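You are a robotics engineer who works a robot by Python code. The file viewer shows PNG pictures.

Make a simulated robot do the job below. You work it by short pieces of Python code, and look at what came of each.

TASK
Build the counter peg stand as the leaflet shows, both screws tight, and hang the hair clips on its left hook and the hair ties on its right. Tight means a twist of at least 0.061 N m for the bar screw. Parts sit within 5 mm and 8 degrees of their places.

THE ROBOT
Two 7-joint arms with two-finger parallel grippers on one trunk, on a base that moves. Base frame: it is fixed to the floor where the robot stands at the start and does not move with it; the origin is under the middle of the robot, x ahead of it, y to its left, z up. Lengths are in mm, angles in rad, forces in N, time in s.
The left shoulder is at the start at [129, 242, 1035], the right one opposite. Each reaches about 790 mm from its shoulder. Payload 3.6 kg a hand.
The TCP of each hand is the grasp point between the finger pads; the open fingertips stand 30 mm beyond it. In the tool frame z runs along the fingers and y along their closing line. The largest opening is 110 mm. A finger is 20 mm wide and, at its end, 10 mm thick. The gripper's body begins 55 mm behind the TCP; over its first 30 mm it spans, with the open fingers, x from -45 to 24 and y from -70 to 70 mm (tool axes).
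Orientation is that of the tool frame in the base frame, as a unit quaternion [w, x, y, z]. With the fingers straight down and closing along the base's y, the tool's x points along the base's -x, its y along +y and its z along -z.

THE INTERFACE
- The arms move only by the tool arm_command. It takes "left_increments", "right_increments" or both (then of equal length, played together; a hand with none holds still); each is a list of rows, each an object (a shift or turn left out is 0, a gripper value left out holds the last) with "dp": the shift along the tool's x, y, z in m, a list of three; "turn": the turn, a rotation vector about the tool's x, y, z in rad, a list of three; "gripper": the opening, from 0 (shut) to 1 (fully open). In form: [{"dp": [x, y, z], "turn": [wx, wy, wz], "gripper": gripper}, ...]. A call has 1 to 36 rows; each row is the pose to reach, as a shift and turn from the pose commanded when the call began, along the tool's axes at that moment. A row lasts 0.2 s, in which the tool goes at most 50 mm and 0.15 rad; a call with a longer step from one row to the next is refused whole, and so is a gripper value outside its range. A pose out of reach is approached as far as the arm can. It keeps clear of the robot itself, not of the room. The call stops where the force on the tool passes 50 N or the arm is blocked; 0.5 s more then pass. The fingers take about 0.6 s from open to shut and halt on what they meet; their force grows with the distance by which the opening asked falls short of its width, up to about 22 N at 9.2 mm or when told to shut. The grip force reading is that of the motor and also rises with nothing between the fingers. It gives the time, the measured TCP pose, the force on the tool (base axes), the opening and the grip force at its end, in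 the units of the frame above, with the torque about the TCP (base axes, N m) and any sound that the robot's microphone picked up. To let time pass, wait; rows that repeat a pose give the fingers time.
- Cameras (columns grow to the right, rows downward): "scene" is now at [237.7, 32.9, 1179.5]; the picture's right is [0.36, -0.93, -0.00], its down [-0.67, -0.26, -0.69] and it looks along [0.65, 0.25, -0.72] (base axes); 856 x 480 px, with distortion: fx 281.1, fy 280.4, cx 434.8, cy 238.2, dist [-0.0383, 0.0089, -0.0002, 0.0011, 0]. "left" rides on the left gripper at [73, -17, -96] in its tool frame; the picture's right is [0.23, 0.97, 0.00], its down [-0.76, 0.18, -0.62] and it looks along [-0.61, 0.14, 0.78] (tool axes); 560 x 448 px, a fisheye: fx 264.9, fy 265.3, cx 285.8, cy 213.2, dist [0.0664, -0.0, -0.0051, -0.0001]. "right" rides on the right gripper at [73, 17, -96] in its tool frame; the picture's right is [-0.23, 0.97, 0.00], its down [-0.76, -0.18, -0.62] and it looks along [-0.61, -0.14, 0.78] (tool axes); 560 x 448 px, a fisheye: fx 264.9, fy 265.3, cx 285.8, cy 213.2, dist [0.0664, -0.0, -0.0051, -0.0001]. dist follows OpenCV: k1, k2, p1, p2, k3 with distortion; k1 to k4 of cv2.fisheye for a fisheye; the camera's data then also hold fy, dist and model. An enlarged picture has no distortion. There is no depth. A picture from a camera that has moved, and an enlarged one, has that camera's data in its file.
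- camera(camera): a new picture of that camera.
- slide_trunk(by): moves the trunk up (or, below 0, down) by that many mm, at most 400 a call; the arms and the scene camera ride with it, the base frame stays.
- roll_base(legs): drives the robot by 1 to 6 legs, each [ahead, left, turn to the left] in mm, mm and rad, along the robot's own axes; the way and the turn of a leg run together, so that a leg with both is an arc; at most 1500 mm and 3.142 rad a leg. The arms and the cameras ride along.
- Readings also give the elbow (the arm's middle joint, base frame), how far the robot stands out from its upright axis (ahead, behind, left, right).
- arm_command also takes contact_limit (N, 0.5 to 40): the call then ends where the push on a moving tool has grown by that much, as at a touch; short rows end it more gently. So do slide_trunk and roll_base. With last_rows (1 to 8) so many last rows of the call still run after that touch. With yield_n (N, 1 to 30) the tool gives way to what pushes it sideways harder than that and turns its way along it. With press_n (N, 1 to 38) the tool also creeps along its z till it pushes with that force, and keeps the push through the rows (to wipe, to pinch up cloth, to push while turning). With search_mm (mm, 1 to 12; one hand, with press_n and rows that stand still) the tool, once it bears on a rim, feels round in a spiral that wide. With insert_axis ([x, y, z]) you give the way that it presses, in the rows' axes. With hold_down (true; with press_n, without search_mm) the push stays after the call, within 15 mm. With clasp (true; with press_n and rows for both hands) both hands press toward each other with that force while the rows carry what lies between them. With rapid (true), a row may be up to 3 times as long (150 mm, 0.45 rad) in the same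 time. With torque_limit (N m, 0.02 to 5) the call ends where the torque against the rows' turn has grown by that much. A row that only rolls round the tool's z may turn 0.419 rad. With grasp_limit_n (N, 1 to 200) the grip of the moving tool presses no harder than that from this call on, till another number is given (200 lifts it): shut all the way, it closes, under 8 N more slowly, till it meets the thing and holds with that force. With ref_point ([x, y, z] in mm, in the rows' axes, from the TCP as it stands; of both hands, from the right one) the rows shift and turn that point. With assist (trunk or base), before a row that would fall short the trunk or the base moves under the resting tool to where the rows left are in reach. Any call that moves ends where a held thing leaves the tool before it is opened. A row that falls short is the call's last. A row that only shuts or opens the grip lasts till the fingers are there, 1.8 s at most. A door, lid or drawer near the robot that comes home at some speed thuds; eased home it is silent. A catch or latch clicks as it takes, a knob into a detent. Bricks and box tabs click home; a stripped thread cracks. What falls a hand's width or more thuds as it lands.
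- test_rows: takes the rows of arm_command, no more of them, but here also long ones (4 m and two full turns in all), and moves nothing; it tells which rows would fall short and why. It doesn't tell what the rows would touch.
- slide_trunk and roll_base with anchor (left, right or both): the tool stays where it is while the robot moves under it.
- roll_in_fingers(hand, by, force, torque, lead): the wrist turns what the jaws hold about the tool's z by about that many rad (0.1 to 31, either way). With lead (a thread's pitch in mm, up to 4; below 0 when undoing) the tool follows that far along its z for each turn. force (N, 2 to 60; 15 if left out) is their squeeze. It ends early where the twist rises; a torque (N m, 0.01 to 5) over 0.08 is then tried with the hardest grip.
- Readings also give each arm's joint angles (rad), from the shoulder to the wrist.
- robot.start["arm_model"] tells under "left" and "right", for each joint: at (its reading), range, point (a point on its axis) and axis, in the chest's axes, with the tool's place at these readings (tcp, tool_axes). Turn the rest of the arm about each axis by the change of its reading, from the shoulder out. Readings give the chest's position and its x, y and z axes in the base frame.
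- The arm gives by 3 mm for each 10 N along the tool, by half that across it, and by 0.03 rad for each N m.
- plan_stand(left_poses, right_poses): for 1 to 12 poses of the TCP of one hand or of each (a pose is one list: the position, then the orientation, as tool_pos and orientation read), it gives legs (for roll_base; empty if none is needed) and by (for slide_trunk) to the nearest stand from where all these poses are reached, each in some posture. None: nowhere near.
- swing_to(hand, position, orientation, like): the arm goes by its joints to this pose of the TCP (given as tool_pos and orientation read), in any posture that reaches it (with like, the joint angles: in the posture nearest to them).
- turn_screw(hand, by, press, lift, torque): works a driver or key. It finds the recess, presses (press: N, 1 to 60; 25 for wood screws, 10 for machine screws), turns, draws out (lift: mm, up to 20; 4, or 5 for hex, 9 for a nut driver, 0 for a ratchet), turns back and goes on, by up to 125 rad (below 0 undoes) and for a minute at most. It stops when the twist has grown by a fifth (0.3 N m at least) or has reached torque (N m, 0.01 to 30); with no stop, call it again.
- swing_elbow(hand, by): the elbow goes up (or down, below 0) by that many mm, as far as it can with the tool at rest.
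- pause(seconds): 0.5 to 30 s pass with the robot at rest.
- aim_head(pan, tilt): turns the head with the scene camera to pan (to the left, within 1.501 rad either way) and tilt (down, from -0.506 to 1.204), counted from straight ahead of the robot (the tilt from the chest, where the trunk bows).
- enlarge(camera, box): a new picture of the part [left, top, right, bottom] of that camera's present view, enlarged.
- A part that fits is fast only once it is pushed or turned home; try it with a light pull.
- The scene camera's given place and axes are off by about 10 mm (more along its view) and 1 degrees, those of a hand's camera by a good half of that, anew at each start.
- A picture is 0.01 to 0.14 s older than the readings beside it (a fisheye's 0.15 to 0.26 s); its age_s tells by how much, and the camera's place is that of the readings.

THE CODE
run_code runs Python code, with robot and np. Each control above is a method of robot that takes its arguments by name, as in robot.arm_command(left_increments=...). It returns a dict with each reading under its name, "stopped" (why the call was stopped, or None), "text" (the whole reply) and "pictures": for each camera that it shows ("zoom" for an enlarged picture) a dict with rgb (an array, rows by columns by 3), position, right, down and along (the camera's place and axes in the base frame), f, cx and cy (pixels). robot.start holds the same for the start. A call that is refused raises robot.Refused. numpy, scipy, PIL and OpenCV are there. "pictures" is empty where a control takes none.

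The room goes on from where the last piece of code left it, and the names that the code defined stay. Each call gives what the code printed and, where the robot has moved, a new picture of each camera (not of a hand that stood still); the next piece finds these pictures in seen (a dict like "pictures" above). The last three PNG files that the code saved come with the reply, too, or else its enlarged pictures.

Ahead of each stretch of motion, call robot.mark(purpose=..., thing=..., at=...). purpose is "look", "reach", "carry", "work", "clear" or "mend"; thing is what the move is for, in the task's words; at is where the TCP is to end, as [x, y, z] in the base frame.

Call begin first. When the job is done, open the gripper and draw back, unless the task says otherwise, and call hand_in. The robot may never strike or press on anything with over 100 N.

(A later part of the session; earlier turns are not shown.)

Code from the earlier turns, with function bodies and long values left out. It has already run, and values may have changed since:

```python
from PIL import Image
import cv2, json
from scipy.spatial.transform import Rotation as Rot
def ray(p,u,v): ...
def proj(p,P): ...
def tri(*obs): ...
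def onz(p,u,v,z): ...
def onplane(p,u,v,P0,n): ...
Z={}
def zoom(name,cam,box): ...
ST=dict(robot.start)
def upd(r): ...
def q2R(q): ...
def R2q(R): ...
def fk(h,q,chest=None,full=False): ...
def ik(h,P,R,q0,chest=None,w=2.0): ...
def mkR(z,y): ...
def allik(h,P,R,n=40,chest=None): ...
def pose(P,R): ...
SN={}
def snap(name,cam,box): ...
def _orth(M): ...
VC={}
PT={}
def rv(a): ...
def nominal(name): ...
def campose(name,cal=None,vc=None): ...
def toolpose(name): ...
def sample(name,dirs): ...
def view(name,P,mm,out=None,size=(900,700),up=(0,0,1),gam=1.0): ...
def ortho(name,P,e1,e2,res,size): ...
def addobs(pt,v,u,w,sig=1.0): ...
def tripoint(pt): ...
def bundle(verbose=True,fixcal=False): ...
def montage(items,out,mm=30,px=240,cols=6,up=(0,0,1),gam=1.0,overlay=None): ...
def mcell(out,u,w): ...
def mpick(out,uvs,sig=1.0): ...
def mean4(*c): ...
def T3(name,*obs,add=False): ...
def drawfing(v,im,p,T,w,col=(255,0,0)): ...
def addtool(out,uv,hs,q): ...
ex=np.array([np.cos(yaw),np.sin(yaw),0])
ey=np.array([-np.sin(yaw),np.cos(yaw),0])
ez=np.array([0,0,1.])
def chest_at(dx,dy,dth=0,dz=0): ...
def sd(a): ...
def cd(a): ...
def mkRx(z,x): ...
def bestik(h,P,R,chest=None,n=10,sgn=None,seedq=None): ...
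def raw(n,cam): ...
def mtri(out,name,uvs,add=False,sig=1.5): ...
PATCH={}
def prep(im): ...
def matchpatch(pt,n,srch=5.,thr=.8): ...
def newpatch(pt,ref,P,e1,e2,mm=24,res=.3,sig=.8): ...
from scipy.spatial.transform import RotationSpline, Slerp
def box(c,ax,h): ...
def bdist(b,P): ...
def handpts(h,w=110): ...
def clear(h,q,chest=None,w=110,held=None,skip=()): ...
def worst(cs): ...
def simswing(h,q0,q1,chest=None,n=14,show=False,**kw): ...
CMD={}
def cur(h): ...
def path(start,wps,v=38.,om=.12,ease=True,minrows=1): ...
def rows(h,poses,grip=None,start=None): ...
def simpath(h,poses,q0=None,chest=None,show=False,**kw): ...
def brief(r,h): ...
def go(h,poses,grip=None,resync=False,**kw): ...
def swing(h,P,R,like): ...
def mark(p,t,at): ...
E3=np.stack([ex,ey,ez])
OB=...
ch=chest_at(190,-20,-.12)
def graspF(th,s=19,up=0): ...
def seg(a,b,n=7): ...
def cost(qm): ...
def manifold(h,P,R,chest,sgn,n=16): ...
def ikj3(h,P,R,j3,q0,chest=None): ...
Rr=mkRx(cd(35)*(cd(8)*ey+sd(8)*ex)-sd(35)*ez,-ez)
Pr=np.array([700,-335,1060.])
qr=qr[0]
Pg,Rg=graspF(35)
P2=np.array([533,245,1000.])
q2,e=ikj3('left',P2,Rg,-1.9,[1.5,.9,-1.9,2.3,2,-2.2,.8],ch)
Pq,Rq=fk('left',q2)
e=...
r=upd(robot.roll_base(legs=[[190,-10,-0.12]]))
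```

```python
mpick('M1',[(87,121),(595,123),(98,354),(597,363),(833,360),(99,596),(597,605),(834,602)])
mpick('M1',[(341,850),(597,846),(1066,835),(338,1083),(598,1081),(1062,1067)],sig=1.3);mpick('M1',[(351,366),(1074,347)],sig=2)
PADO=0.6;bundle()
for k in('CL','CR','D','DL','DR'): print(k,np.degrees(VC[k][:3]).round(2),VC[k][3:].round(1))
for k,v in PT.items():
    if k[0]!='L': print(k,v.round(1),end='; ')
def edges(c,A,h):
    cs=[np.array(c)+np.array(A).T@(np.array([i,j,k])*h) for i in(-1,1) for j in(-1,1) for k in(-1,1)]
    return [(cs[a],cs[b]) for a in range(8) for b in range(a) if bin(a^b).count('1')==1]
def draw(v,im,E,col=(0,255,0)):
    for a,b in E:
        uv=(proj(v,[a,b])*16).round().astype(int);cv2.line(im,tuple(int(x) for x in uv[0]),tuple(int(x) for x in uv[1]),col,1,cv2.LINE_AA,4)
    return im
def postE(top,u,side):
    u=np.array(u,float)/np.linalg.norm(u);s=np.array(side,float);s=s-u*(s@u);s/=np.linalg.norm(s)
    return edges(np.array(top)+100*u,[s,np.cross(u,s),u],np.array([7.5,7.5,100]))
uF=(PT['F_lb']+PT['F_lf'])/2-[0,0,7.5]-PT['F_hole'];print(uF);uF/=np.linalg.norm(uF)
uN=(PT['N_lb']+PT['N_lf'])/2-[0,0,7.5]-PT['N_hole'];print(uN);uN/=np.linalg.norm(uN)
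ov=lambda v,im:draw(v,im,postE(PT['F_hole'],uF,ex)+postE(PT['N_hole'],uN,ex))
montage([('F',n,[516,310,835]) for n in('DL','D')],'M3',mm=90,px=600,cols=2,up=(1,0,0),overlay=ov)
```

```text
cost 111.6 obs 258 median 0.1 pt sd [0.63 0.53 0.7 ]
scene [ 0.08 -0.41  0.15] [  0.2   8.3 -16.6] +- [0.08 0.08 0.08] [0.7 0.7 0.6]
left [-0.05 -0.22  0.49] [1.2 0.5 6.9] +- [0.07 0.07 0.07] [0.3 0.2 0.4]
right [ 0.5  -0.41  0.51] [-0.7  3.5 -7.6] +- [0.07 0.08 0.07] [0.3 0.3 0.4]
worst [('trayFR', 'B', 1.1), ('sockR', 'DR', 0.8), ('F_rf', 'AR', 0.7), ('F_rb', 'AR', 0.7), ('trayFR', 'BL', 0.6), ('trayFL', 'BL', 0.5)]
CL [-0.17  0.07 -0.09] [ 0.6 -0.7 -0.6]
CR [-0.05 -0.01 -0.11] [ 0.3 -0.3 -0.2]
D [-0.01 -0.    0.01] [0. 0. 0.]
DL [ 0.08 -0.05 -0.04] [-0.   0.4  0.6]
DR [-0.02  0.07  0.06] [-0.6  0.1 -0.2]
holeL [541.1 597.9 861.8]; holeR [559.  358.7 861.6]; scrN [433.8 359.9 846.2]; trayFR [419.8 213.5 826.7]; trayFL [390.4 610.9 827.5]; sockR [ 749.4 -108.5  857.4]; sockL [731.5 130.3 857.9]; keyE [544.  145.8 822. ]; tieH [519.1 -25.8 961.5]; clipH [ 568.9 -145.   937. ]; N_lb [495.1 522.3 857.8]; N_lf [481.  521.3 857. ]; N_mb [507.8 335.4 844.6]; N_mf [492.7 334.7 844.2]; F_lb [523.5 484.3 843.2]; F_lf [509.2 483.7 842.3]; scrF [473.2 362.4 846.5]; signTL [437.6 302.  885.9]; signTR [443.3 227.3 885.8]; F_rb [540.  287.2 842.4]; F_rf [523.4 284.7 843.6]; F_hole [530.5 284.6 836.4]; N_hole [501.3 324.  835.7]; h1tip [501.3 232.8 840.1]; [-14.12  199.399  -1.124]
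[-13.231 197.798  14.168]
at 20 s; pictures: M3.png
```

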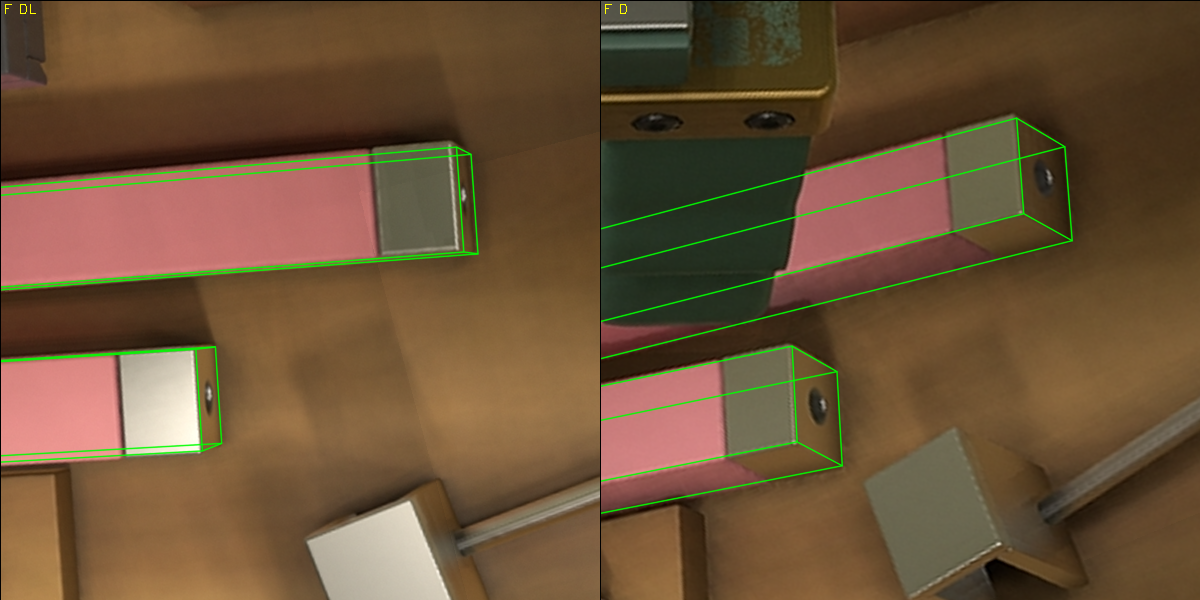

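```python
ZT=828.3
uF[2]=0;uF/=np.linalg.norm(uF)
def graspP(end,u,th,s,zlow):
    n=ez-u*(u@ez);n/=np.linalg.norm(n)
    R=mkRx(sd(th)*u-cd(th)*n,u);tip=end+s*u;tip=tip+n*(zlow+10*sd(th)-tip[2])
    return tip-30*R[:,2],R
Pg,Rg=graspP(PT['F_hole']+[.3,0,0],uF,35,25,ZT+2.2);print(Pg)
CMD['left']=toolpose('DL')
ps=path(CMD['left'],[(Pg+[0,0,28],Rg)],v=30);simpath('left',ps,w=25)
mark('reach','post',Pg)
r=go('left',ps,grip=np.interp(np.arange(len(ps)),[0,len(ps)-3],[90,25]))
def look(name,h,box=None,match=True):
    snap(name,h,box or {'left':[130,0,560,300],'right':[140,0,440,250]}[h])
    if match: return sum(1 for k in PATCH if matchpatch(k,name))
print(look('EL','left'));bundle(False);p,T=toolpose('EL');print(p-CMD['left'][0],np.degrees(Rot.from_matrix(T@Rg.T).as_rotvec()),VC['EL'])
def fingE(p,T,w):
    return [(p+T@np.array([a[0],s*(w/2+a[1]),a[2]]),p+T@np.array([b[0],s*(w/2+b[1]),b[2]])) for s in(-1,1) for a,b in[((-10,.6,30),(10,.6,30)),((10,.6,30),(10,10,30)),((-10,.6,30),(-10,.6,0)),((10,.6,30),(10,.6,0))]]
v=view('EL',p+T@[0,0,35],75,size=(800,700),up=None,gam=.75);im=draw(v,v['rgb'].copy(),postE(PT['F_hole'],uF,ex)+postE(PT['N_hole'],uN,ex));Image.fromarray(draw(v,im,fingE(p,T,ST['left_gripper_width']),(255,0,0))).save('V1.png');Z['V1']=v
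```

```text
[530.223 292.41  860.81 ]
sim 7 rows err 0.0 margin 0.17 {'upper': (197, 'shelf', 6), 'fore': (124, 'ties', 6), 'wrist': (92, 'blk', 6), 'body': (32, 'sign', 6), 'fing': (12, 'blk', 6)}
t=21.7 stopped=None left P=[528.  292.1 888.4] off=[-2.2 -0.3 -0.4] rot=[-0.08 -0.09  0.  ] F=[0.2, -0.6, 0.5] T=[0.0, -0.02, -0.01] w=24.7 gf=0.1 el=[472.2, 439.4, 1159.7] q=[1.297, 1.021, -1.876, 2.196, 1.798, -2.281, 0.763]
  >> left joints allow a turn about the tool's z of: [4.014, -2.269]
9
[-1.419 -0.218 -0.431] [-0.014 -0.15  -0.052] [ 0.001 -0.001 -0.001  0.74   0.018  0.153]
at 22 s; pictures: scene, left, V1.png
```

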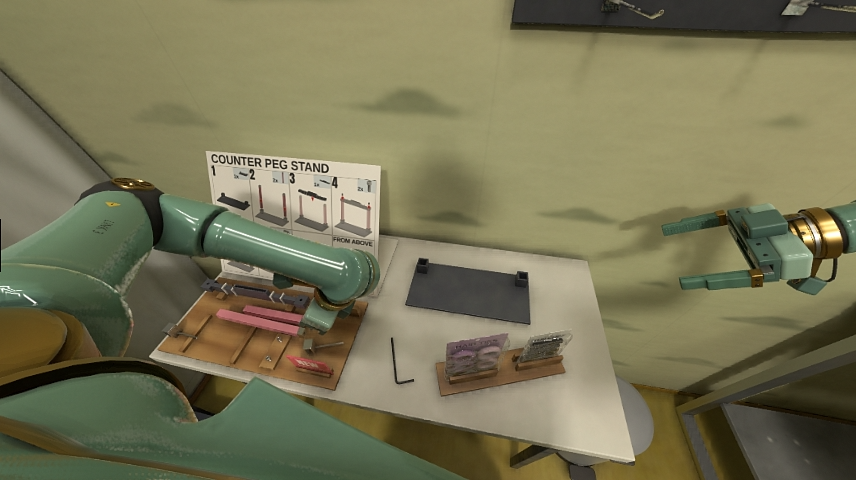

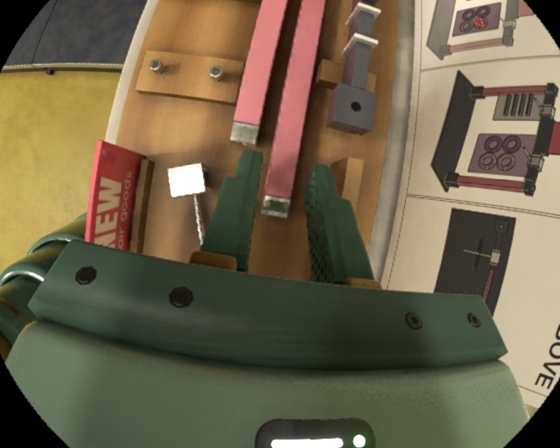

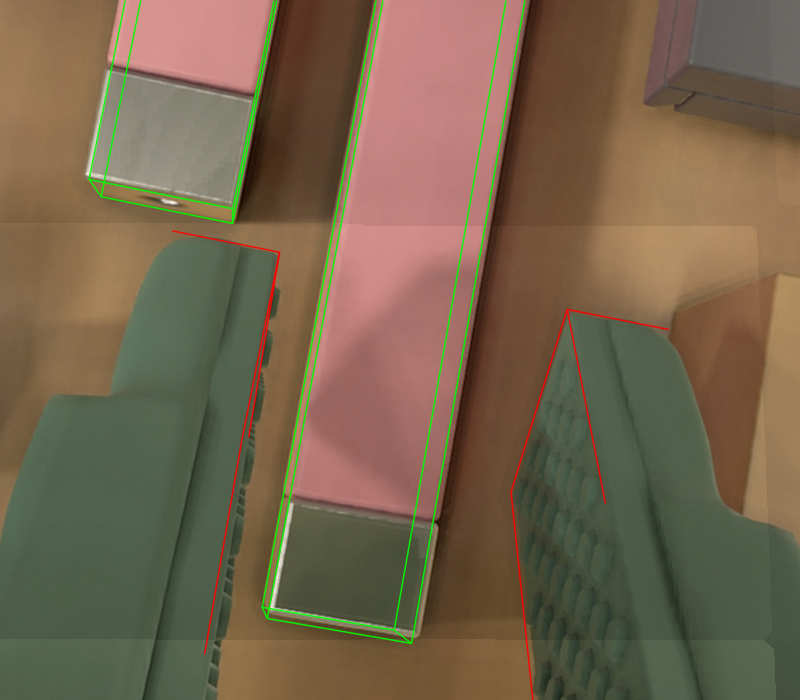

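```python
CMD['left']=toolpose('EL')
Pg2=Pg+[.3,0,0]
r=go('left',path(CMD['left'],[(Pg2,Rg)],v=8),contact_limit=8)
if not r['stopped']:
    r=go('left',[CMD['left']],grip=0)
    print(look('FL','left'));bundle(False);p,T=toolpose('FL');print(p-Pg2,np.degrees(Rot.from_matrix(T@Rg.T).as_rotvec()))
```

```text
t=23.3 stopped=None left P=[530.8 291.7 861.7] off=[ 0.3 -0.7  0.9] rot=[-0.08 -0.09  0.  ] F=[-0.4, 0.2, -0.7] T=[0.02, -0.01, 0.01] w=24.7 gf=0.0 el=[474.5, 435.2, 1146.2] q=[1.223, 0.99, -1.868, 2.121, 1.698, -2.211, 0.707]
  >> left joints allow a turn about the tool's z of: [3.665, -2.269]
t=23.8 stopped=None left P=[531.1 291.6 861.5] off=[ 0.6 -0.8  0.7] rot=[-0.08 -0.09  0.  ] F=[-0.4, 0.6, 0.9] T=[0.05, 0.02, 0.03] w=15.7 gf=22.0 el=[474.5, 435.2, 1146.2] q=[1.223, 0.988, -1.868, 2.117, 1.7, -2.211, 0.707]
  >> left joints allow a turn about the tool's z of: [3.665, -2.269]
4
[ 0.579 -0.44   0.108] [ 0.021 -0.074  0.002]
at 24 s; pictures: scene, left, 347_zoom.png, 348_zoom.png, 349_zoom.png
```

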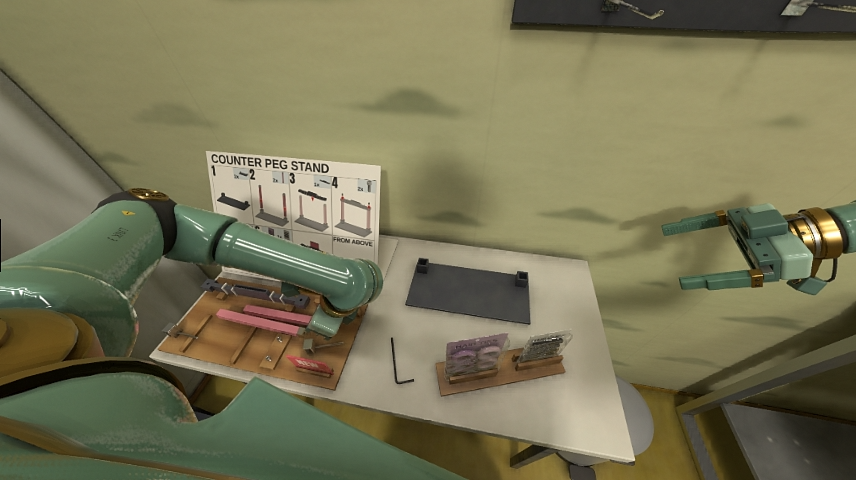

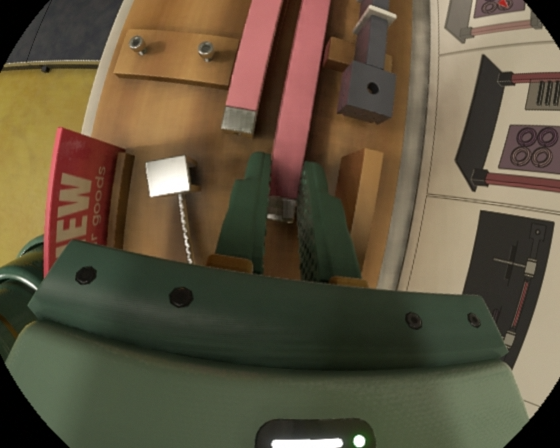

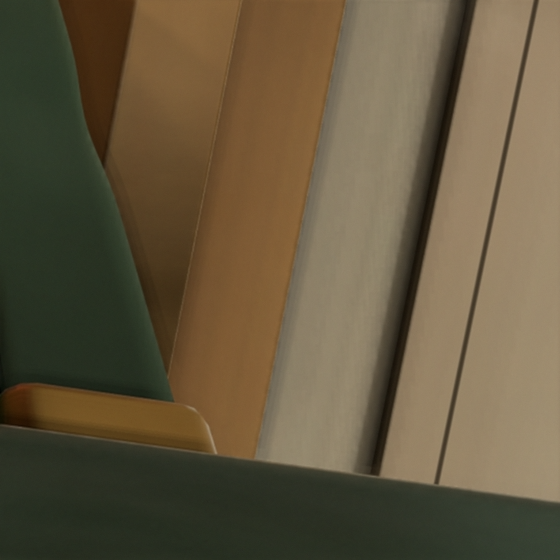

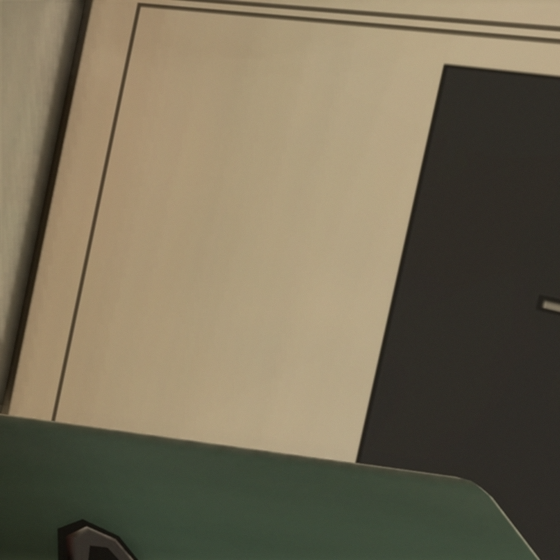

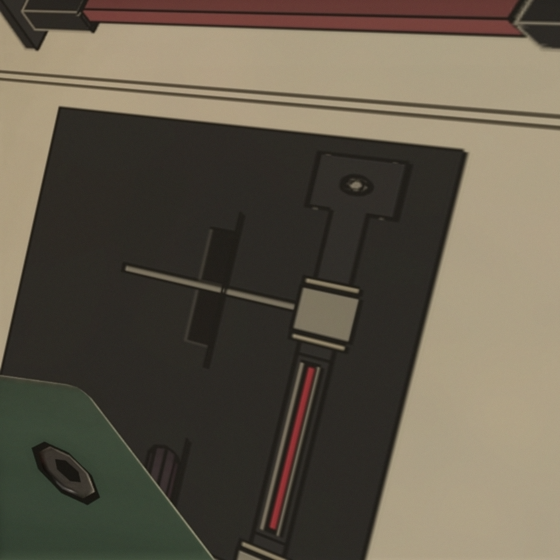

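```python
p,T=toolpose('FL');ptop=T.T@(PT['F_hole']+[.5,0,0]-p);ptop[1]=0;ut=T.T@uF;ut[1]=0;ut/=np.linalg.norm(ut);print(ptop,ut)
def postE(top,u,side,w=8.):
    u=np.array(u,float)/np.linalg.norm(u);s=np.array(side,float);s=s-u*(s@u);s/=np.linalg.norm(s)
    return edges(np.array(top)+100*u,[s,np.cross(u,s),u],np.array([w,w,100]))
def postpose(ptop,ut,bottom,yaxis):
    A=np.stack([ut,[0,1,0],np.cross(ut,[0,1,0])],1);B=np.stack([-ez,yaxis,np.cross(-ez,yaxis)],1);R=B@A.T
    return np.array(bottom)-R@(ptop+200*ut),R
dS=PT['sockL']-PT['sockR'];yaw=np.arctan2(-dS[0],dS[1]);print(np.degrees(yaw));ex=np.array([np.cos(yaw),np.sin(yaw),0]);ey=np.array([-np.sin(yaw),np.cos(yaw),0])
Ph,Rh=postpose(ptop,ut,PT['sockR']+[0,0,14],ex*np.sign(Rg[:,1]@ex));print(Ph,Rh[:,2])
mark('carry','post',Ph-[0,0,44])
r=go('left',path(CMD['left'],[(Pg2+[0,-4,70],Rg)],v=22))
print(look('GL','left'));bundle(False);p,T=toolpose('GL');snap('G','scene',[150,230,420,400]);SN['G']['st']=dict(ST)
ov=lambda v,im:draw(v,im,postE(p+T@ptop,T@ut,T[:,1]))
montage([('F','GL',p+T@(ptop+50*ut)),('F','G',p+T@(ptop+150*ut))],'M3',mm=130,px=600,cols=2,up=(1,0,0),overlay=ov)
```

```text
[-20.239   0.     15.972] [0.819 0.    0.574]
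4.272712247603558
[ 747.148  -83.921 1063.882] [ 0.061 -0.817 -0.574]
t=25.5 stopped=None left P=[531.3 288.1 931.4] off=[ 0.8 -0.3  0.6] rot=[-0.25 -0.18 -0.28] F=[-0.8, 0.1, -1.5] T=[-0.12, -0.02, 0.02] w=15.7 gf=22.3 el=[477.8, 444.8, 1187.1] q=[1.44, 1.045, -1.897, 2.278, 1.977, -2.374, 0.834]
  >> left joints allow a turn about the tool's z of: [4.014, -2.269]
14
at 25 s; pictures: scene, left, M3.png
```

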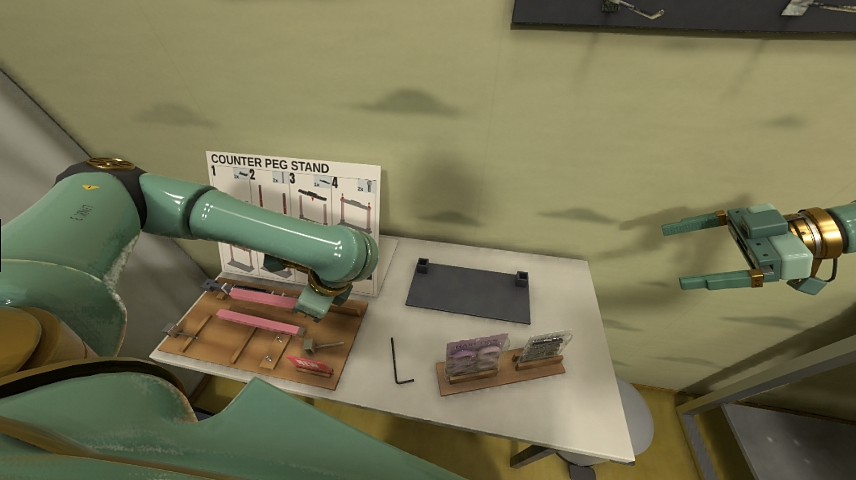

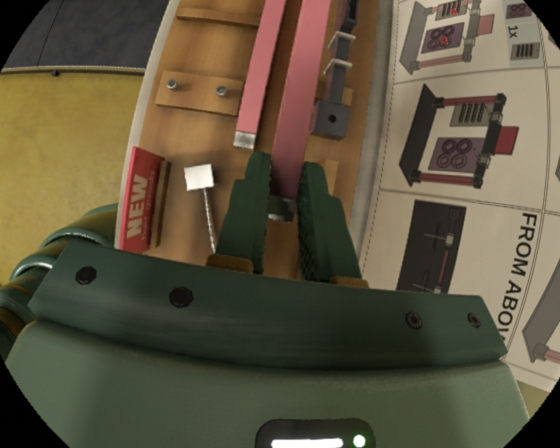

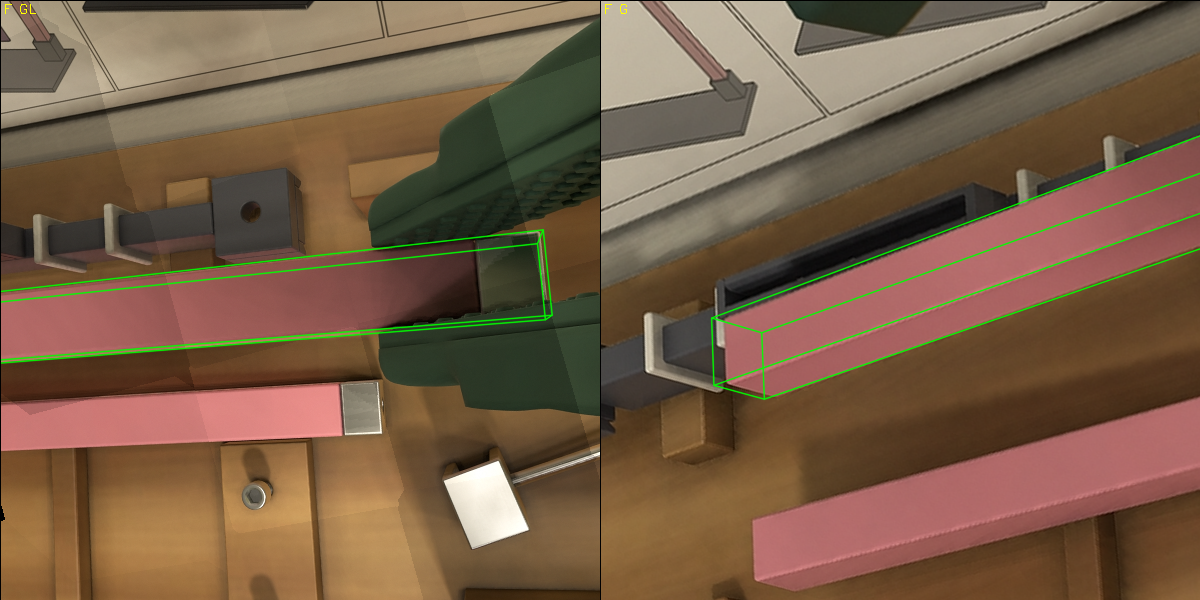

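```python
ut=ut-0.018*np.array([ut[2],0,-ut[0]]);ut/=np.linalg.norm(ut)
Ph,Rh=postpose(ptop,ut,PT['sockR']+[0,0,14],ex*np.sign(Rg[:,1]@ex))
CMD['left']=toolpose('GL');sl=Slerp([0,1],Rot.from_matrix([Rg,Rh]))
held=[ptop+s*ut+[a,b,0] for s in np.linspace(0,200,11) for a in(-9,9) for b in(-8,8)]
ps=path(CMD['left'],[([555,205,1040],sl(.33).as_matrix()),([655,70,1095],sl(.72).as_matrix()),(Ph+[-10,15,22],sl(.98).as_matrix()),(Ph,Rh)],v=36,om=.1)
simpath('left',ps,w=16,held=held)
print(robot.test_rows(left_increments=rows('left',ps))['text'][:400])
```

```text
sim 19 rows err 0.0 margin 0.13 {'upper': (138, 'leaf', 18), 'fore': (59, 'wall', 18), 'wrist': (64, 'wall', 18), 'body': (44, 'wall', 18), 'fing': (53, 'blk', 0), 'held': (8, 'sockR', 18)}
every row is in reach
at 25 s; pictures: scene
```

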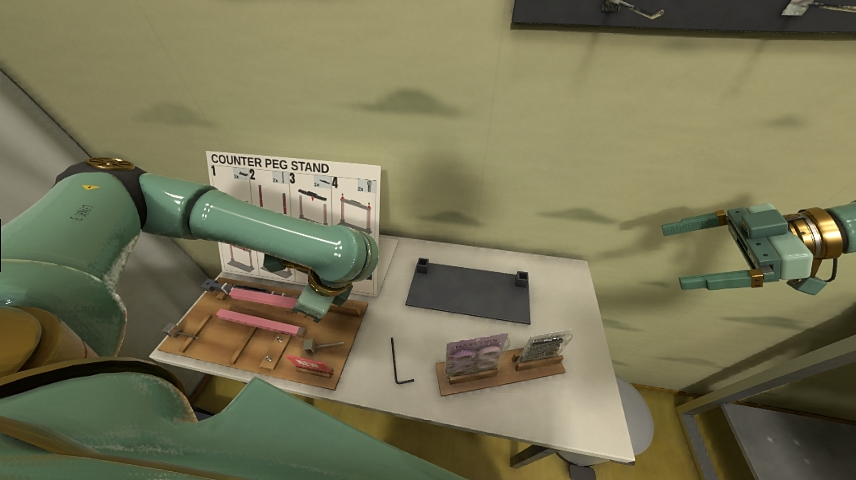

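```python
r=go('left',ps)
snap('H','scene',[400,130,640,320]);snap('HL','left',[200,0,420,250]);snap('HR','right',[200,0,340,260])
p,T=toolpose('HL');print(p-Ph)
sockE=lambda S:edges(S-[0,0,15],[ex,ey,ez],np.array([11.7,11.7,15]))
ov=lambda v,im:(draw(v,im,postE(p+T@ptop,T@ut,T[:,1])),draw(v,im,sockE(PT['sockR']),(255,255,0)))
montage([('foot',n,PT['sockR']+[0,0,8]) for n in('H','HR','HL')]+[('top',n,p+T@ptop) for n in('H','HR','HL')],'M3',mm=60,px=460,cols=3,overlay=ov,gam=.7)
```

```text
t=29.8 stopped=None left P=[ 750.1  -84.6 1062.6] off=[ 3.1 -0.7 -1.8] rot=[0.63 0.31 0.22] F=[-0.3, 0.1, -1.1] T=[0.01, 0.0, 0.01] w=15.7 gf=22.2 el=[557.6, 290.8, 1125.2] q=[1.227, 0.44, -1.072, 1.447, 1.939, -1.164, -0.297]
  >> left joints allow a turn about the tool's z of: [2.793, -4.014]
[ 2.585 -1.166 -1.696]
at 30 s; pictures: scene, left, M3.png
```

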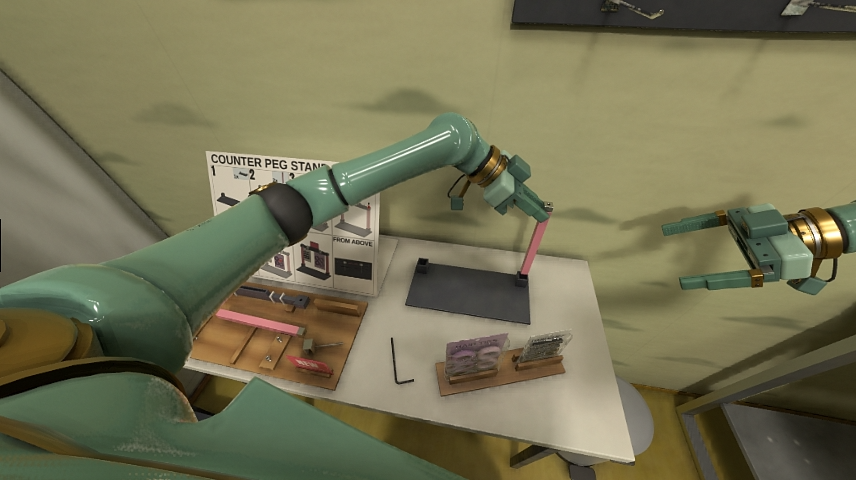

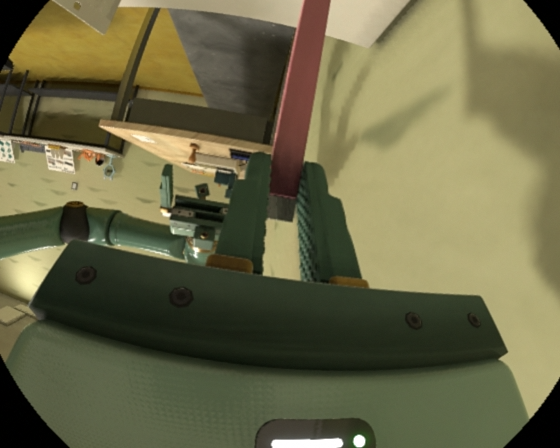

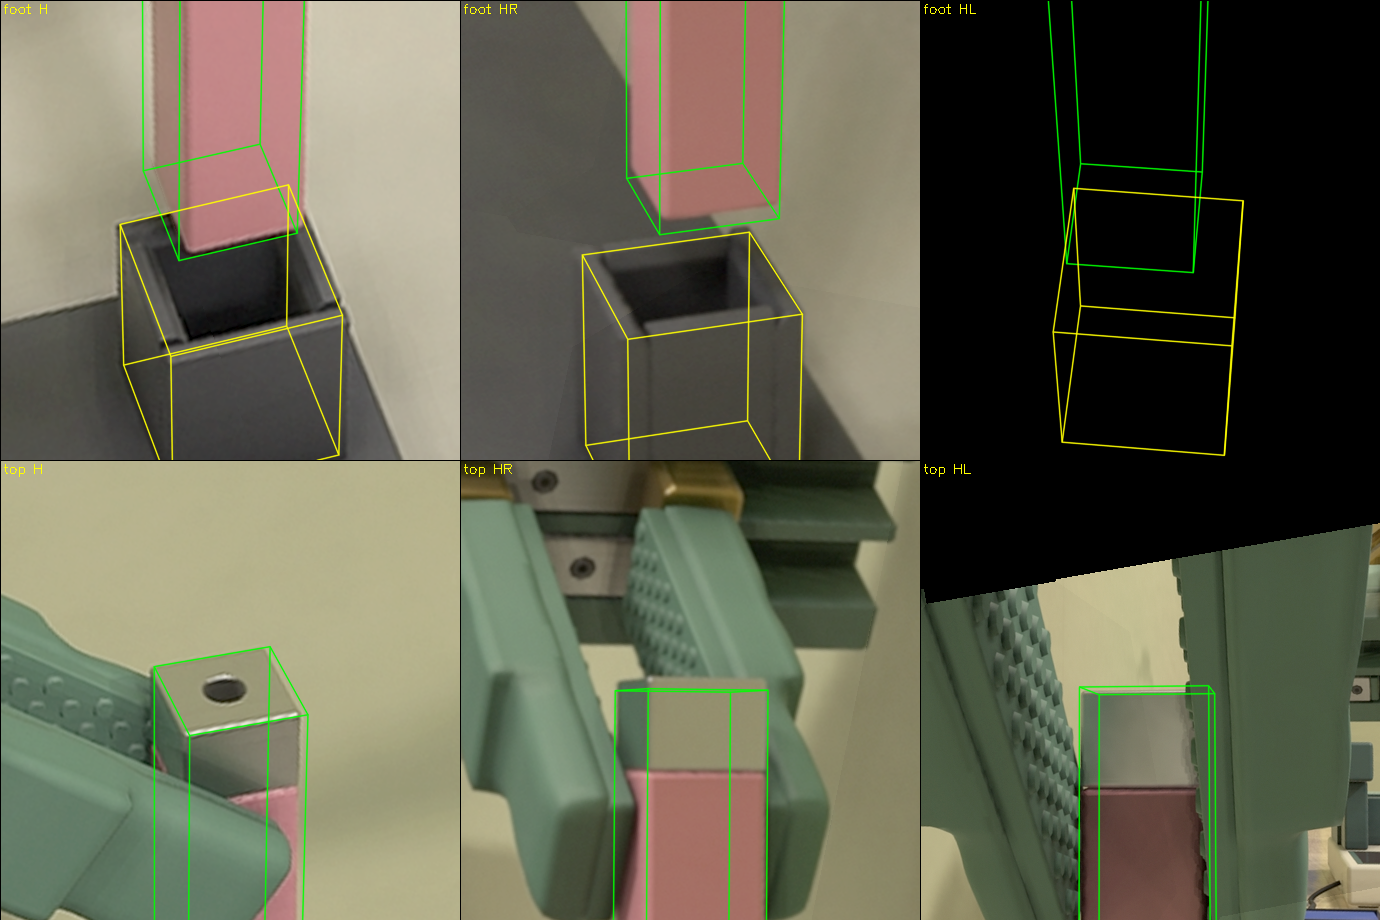

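```python
foot=p+T@(ptop+200*ut)+[0,-.85,.4];top=p+T@ptop;print(foot-PT['sockR'],top-PT['sockR'])
ut=T.T@(foot-top);ut/=np.linalg.norm(ut)
def postpose(ptop,ut,bottom,yaxis):
    yt=np.array([0,1.,0]);yt=yt-ut*(yt@ut);yt/=np.linalg.norm(yt)
    A=np.stack([ut,yt,np.cross(ut,yt)],1);B=np.stack([-ez,yaxis,np.cross(-ez,yaxis)],1);R=B@A.T
    return np.array(bottom)-R@(ptop+200*ut),R
CMD['left']=(p,T);ya=ex*np.sign(Rg[:,1]@ex)
W=lambda dz:postpose(ptop,ut,PT['sockR']+[0,0,dz],ya)
ps=[W(z) for z in(9,5,2,-1,-4,-8,-13,-18,-23,-27,-30,-32,-34)]
r=go('left',ps,contact_limit=6)
P_,R_=cur('left');print('foot',P_+R_@(ptop+200*ut)-PT['sockR'])
snap('I','scene',[400,130,640,320]);snap('IR','right',[200,0,340,260]);p,T=P_,R_
montage([('foot',n,PT['sockR']+[0,0,0]) for n in('I','IR')],'M3',mm=70,px=460,cols=2,overlay=ov,gam=.7)
```

```text
[ 1.755  0.165 12.43 ] [  2.705  -1.236 212.015]
t=33.0 stopped=stopped in row 13 (left hand): the force on the tool changed by as much as was asked; the commanded pose now lies on the row's line, as far along as the tool got left P=[ 747.2  -83.2 1020.9] off=[0.2 0.7 4.4] rot=[-0.59  0.17  0.18] F=[0.0, -0.4, 1.7] T=[-0.1, -0.02, -0.04] w=15.7 gf=22.4 el=[547.9, 290.3, 1104.2] q=[1.133, 0.433, -1.059, 1.424, 1.901, -1.103, -0.396]
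  >> left joints allow a turn about the tool's z of: [2.618, -4.014] | stopped in row 13 (left hand): the force on the tool changed by as much as was asked; the commanded pose now lies on the row's line, as far along as the tool got
foot [ -0.302  -1.31  -29.318]
at 33 s; pictures: scene, left, M3.png
```

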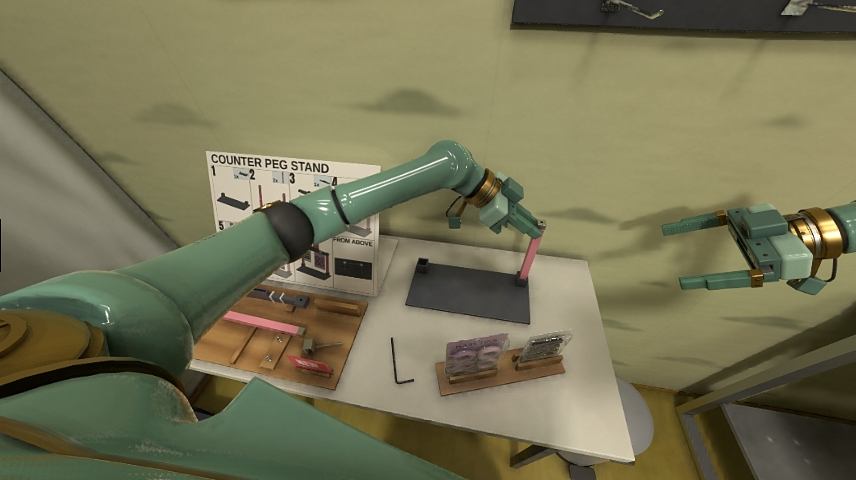

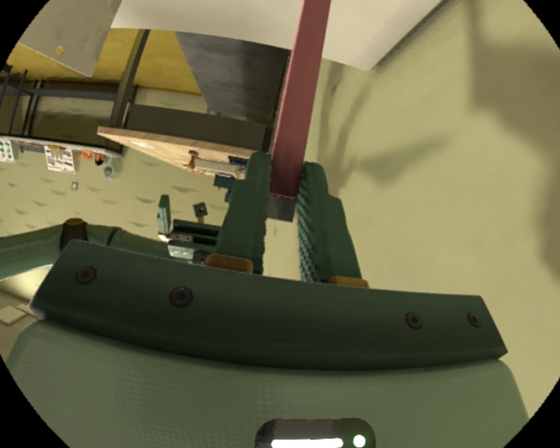

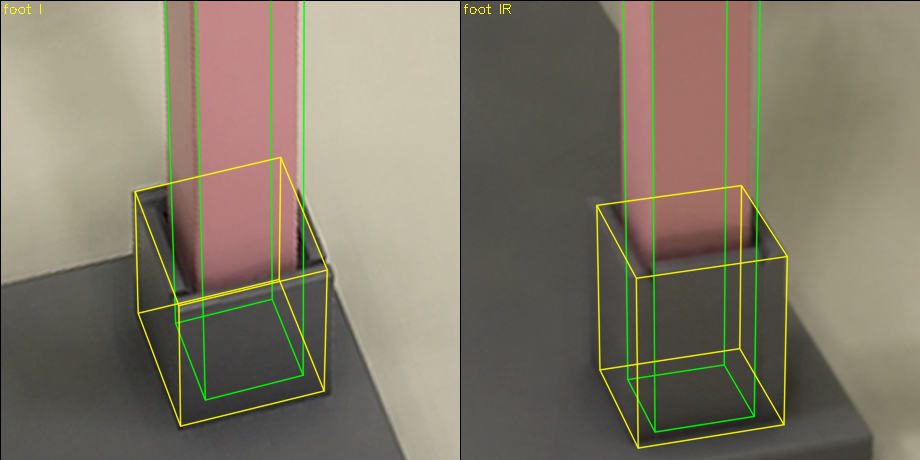

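```python
OB['postR']=box(PT['sockR']+[0,0,70],E3,[8,8,100]);OB['scr']=box([453,361,837],E3,[26,6,10])
Pg,Rg=graspP(PT['N_hole'],uN,35,78,ZT+3);n_=ez-uN*(uN@ez);print(Pg,(Pg+Rg@[-10,0,30]),(Pg+Rg@[10,0,30]))
Pg=Pg+[0,0,833.8-(Pg+Rg@[-10,0,30])[2]];print(Pg)
P0,R0=CMD['left'];sl=Slerp([0,1],Rot.from_matrix([R0,Rg]))
ps=path(CMD['left'],[(P0-45*R0[:,2],R0),([650,90,1060],sl(.33).as_matrix()),([540,270,990],sl(.75).as_matrix()),(Pg+[0,-8,55],sl(.98).as_matrix()),(Pg+[0,0,28],Rg)],v=40,om=.12)
q=simpath('left',ps,w=32);print(worst([clear('left',ik('left',Pg,Rg,q)[0],w=25)]))
mark('clear','post',P0-45*R0[:,2])
r=go('left',[CMD['left']],grip=34)
mark('reach','post',Pg)
r=go('left',ps,grip=np.interp(np.arange(len(ps)),[0,len(ps)-8,len(ps)-3],[34,34,25]))
print(look('JL','left'));bundle(False);p,T=toolpose('JL');print(p-CMD['left'][0],np.degrees(Rot.from_matrix(T@Rg.T).as_rotvec()))
snap('J','scene',[400,130,640,320])
v=view('JL',p+T@[0,0,40],110,size=(800,700),up=None,gam=.75);im=draw(v,v['rgb'].copy(),postE(PT['N_hole'],uN,ex,7.8));draw(v,im,fingE(Pg,Rg,25),(0,255,255));Image.fromarray(draw(v,im,fingE(p,T,ST['left_gripper_width']),(255,0,0))).save('V1.png');Z['V1']=v
```

```text
[496.89  382.829 860.332] [496.146 393.957 830.741] [495.11  409.446 843.352]
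[496.89  382.829 863.39 ]
sim 18 rows err 0.0 margin 0.1 {'upper': (137, 'leaf', 0), 'fore': (58, 'wall', 0), 'wrist': (63, 'wall', 0), 'body': (22, 'sign', 17), 'fing': (7, 'postR', 0)}
{'upper': (141, 'shelf', 0), 'fore': (86, 'sign', 0), 'wrist': (51, 'sign', 0), 'body': (8, 'sign', 0), 'fing': (8, 'tray', 0)}
t=34.0 stopped=None left P=[ 747.1  -83.3 1020.7] off=[-0.1 -0.1 -0.2] rot=[0. 0. 0.] F=[0.3, 0.0, 0.1] T=[0.04, 0.01, -0.02] w=34.0 gf=0.1 el=[544.8, 289.3, 1100.8] q=[1.133, 0.435, -1.059, 1.426, 1.901, -1.103, -0.394]
  >> left joints allow a turn about the tool's z of: [2.618, -4.014]
t=38.0 stopped=None left P=[498.7 384.2 892.6] off=[1.8 1.4 1.2] rot=[ 0.3  -0.11 -0.08] F=[0.2, -0.3, 0.0] T=[-0.01, -0.03, -0.01] w=24.7 gf=0.0 el=[398.1, 493.8, 1178.8] q=[1.152, 1.316, -1.805, 2.26, 1.566, -2.232, 0.543]
  >> left joints allow a turn about the tool's z of: [3.491, -2.443]
9
[1.381 2.106 2.018] [ 0.301 -0.16  -0.106]
at 38 s; pictures: scene, left, V1.png
```

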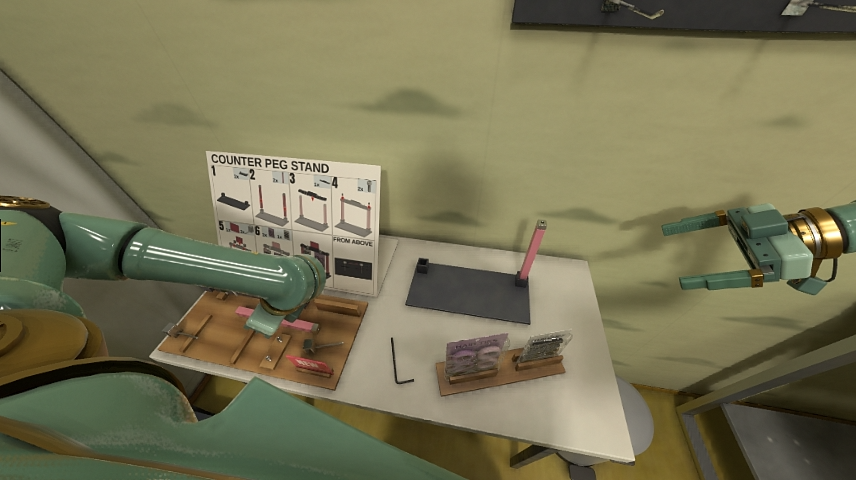

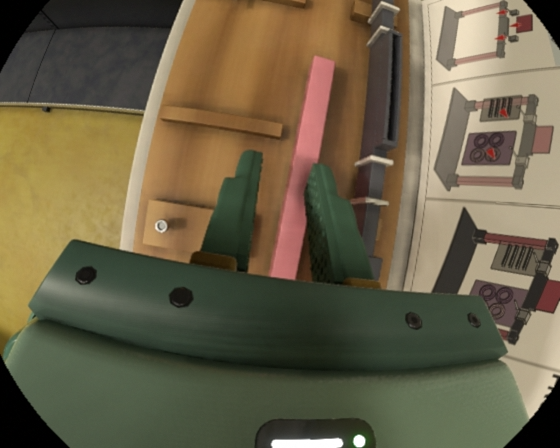

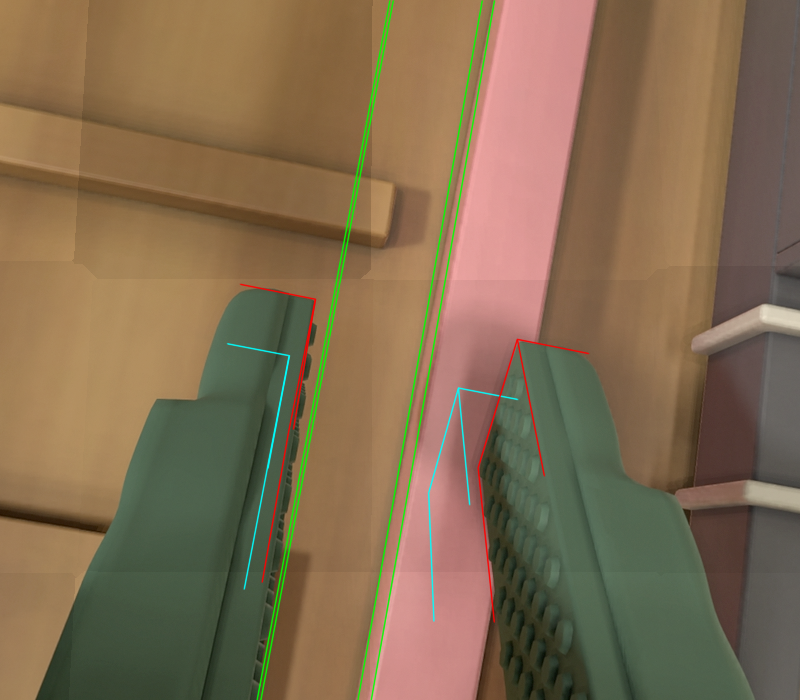

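```python
snap('J2','scene',[150,250,400,400]);SN['J']['tiles']+=SN['J2']['tiles']
montage([('Nl','JL',[503,518,843]),('Nl','J',[503,518,843]),('Nr','J',[517,325,836]),('Nm','JL',[512,375,843])],'M3',mm=60,px=350,cols=4,up=(1,0,0))
view('J',[490,400,835],330,'V1',size=(1200,600),up=(1,0,0));
```

```text
at 38 s; pictures: M3.png, V1.png
```

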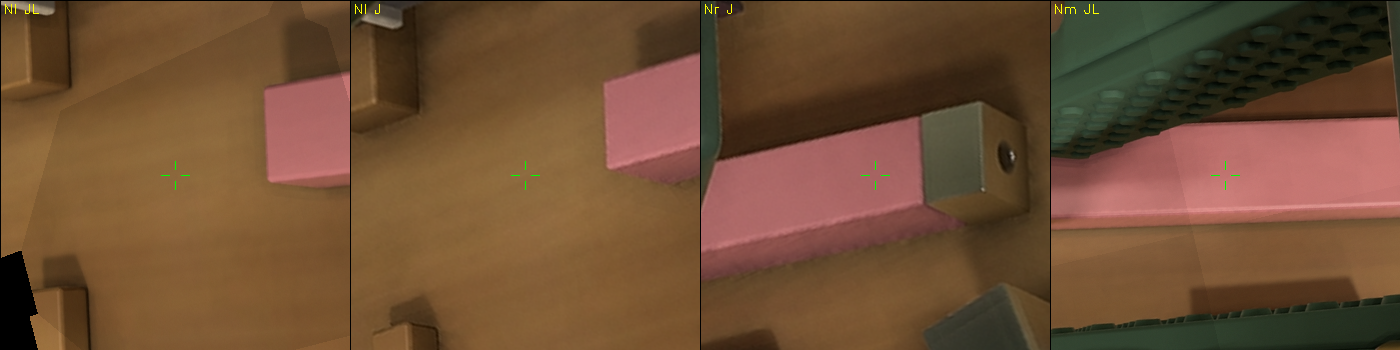

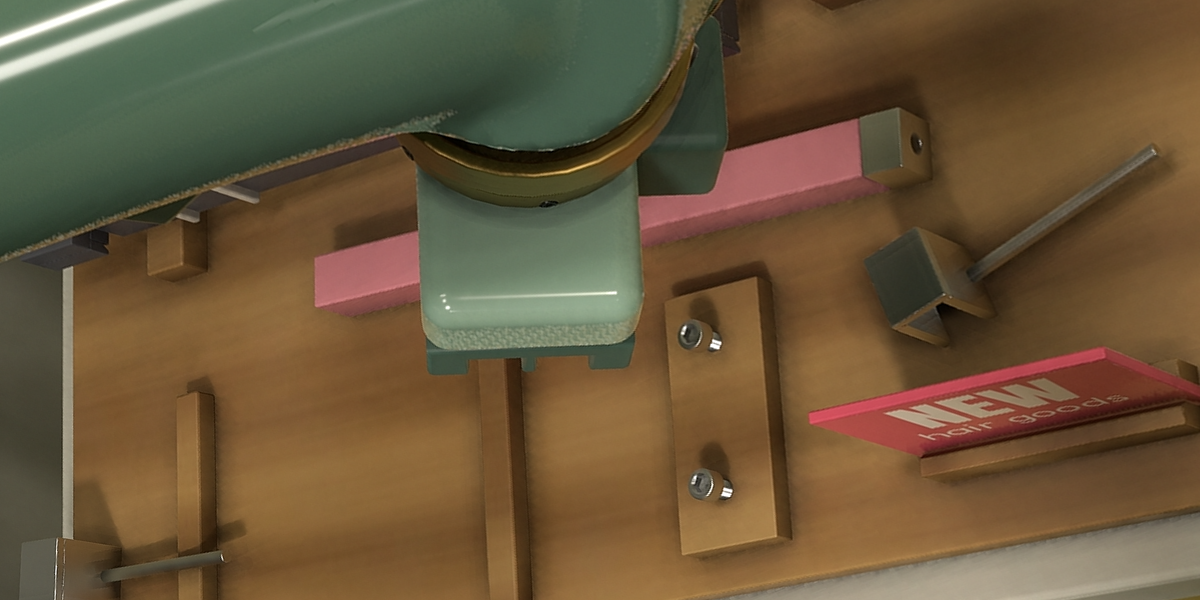

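```python
a1=mtri('M3','Nlb',[(265,87),(605,81)]);a2=mtri('M3','Nlf',[(268,181),(607,167)])
def mz(out,u,w,z):
    lab,v,a,b=mcell(out,u,w);return onz(v,a,b,z)
zt=843.6
print(mz('M3',265,87,zt),mz('M3',268,181,zt),mz('M3',982,101,zt),mz('M3',983,190,zt),mz('M3',1008,156,835.9),mz('M3',1330,118,zt),mz('M3',1330,207,zt))
Nl=(mz('M3',265,87,zt)+mz('M3',268,181,zt))/2-[0,0,7.7];Nr=(mz('M3',1008,156,835.9)+(mz('M3',982,101,zt)+mz('M3',983,190,zt))/2-[0,0,7.7])/2
uN=Nl-Nr;print(Nl,Nr,np.linalg.norm(uN));uN/=np.linalg.norm(uN)
Pg,Rg=graspP(Nr,uN,35,88,ZT+2.2);print(Pg,Pg+Rg@[-10,0,30],Pg+Rg@[10,0,30])
print(worst([clear('left',ik('left',Pg,Rg,ST['left_joint angles'])[0],w=25)]))
v=view('JL',p+T@[0,0,40],110,size=(800,700),up=None,gam=.75);im=draw(v,v['rgb'].copy(),postE(Nr,uN,ex,7.8));draw(v,im,fingE(Pg,Rg,25),(0,255,255));Image.fromarray(im).save('V1.png')
```

```text
Nlb [516.  498.4 843.8] [0.1, 0.1]
Nlf [500.7 497.3 844.6] [0.1, 0.1]
[516.1 498.4 843.6] [500.8 497.9 843.6] [523.9 299.5 843.6] [508.4 299.5 843.6] [516.3 298.9 835.9] [522.  356.8 843.6] [506.4 357.1 843.6]
[508.45 498.15 835.9 ] [516.225 299.2   835.9  ] 199.10186620170086
[513.461 369.939 860.81 ] [513.108 378.948 830.5  ] [512.469 395.318 841.972]
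{'upper': (142, 'shelf', 0), 'fore': (96, 'sign', 0), 'wrist': (62, 'sign', 0), 'body': (7, 'sign', 0), 'fing': (5, 'tray', 0)}
at 38 s; pictures: V1.png
```

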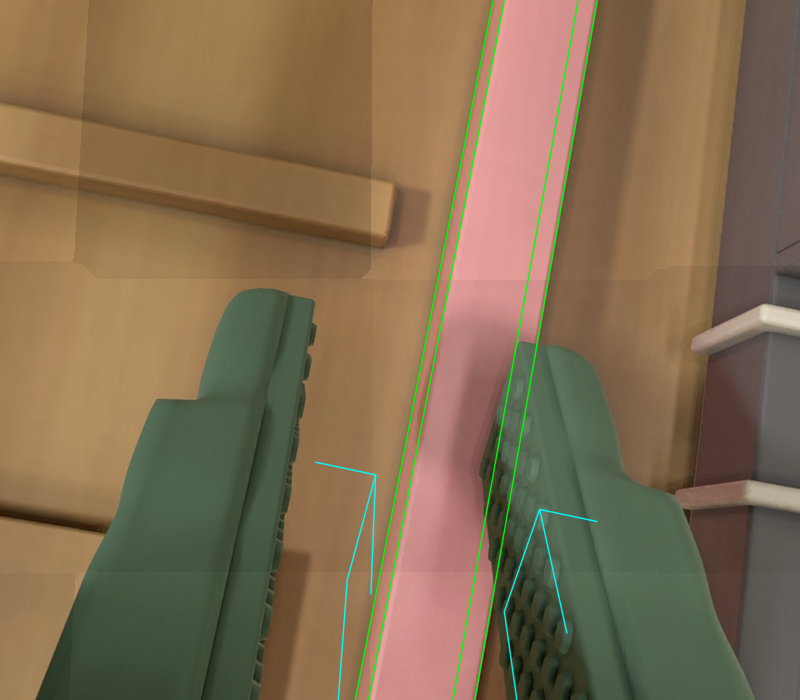

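```python
Pg,Rg=graspP(Nr,uN,35,36,ZT+2.2);print(Pg)
CMD['left']=toolpose('JL')
ps=path(CMD['left'],[(Pg+[0,4,27],Rg),(Pg+[0,0,17],Rg)],v=20);ps2=path(ps[-1],[(Pg,Rg)],v=6)
simpath('left',ps+ps2,w=25)
mark('reach','post',Pg)
r=go('left',ps+ps2,contact_limit=8)
print(look('KL','left'));bundle(False);p,T=toolpose('KL');print(p-CMD['left'][0],np.degrees(Rot.from_matrix(T@Rg.T).as_rotvec()))
v=view('KL',p+T@[0,0,25],80,size=(600,500),up=None,gam=.75);im=draw(v,v['rgb'].copy(),postE(Nr,uN,ex,7.8));Image.fromarray(im).save('V1.png')
```

```text
[515.491 317.978 860.81 ]
sim 11 rows err 0.0 margin 0.25 {'upper': (144, 'shelf', 0), 'fore': (97, 'sign', 10), 'wrist': (61, 'sign', 10), 'body': (5, 'sign', 9), 'fing': (5, 'tray', 10)}
t=42.5 stopped=None left P=[515.2 317.  861.1] off=[-0.3 -1.   0.3] rot=[-0.18 -0.07 -0.14] F=[0.0, 0.9, -0.2] T=[0.02, -0.01, 0.01] w=24.7 gf=0.0 el=[445.5, 454.8, 1151.4] q=[1.14, 1.093, -1.817, 2.175, 1.595, -2.196, 0.63]
  >> left joints allow a turn about the tool's z of: [3.491, -2.269]
4
[ 0.37  -0.742 -0.318] [-0.083 -0.12  -0.117]
at 42 s; pictures: scene, left, V1.png
```

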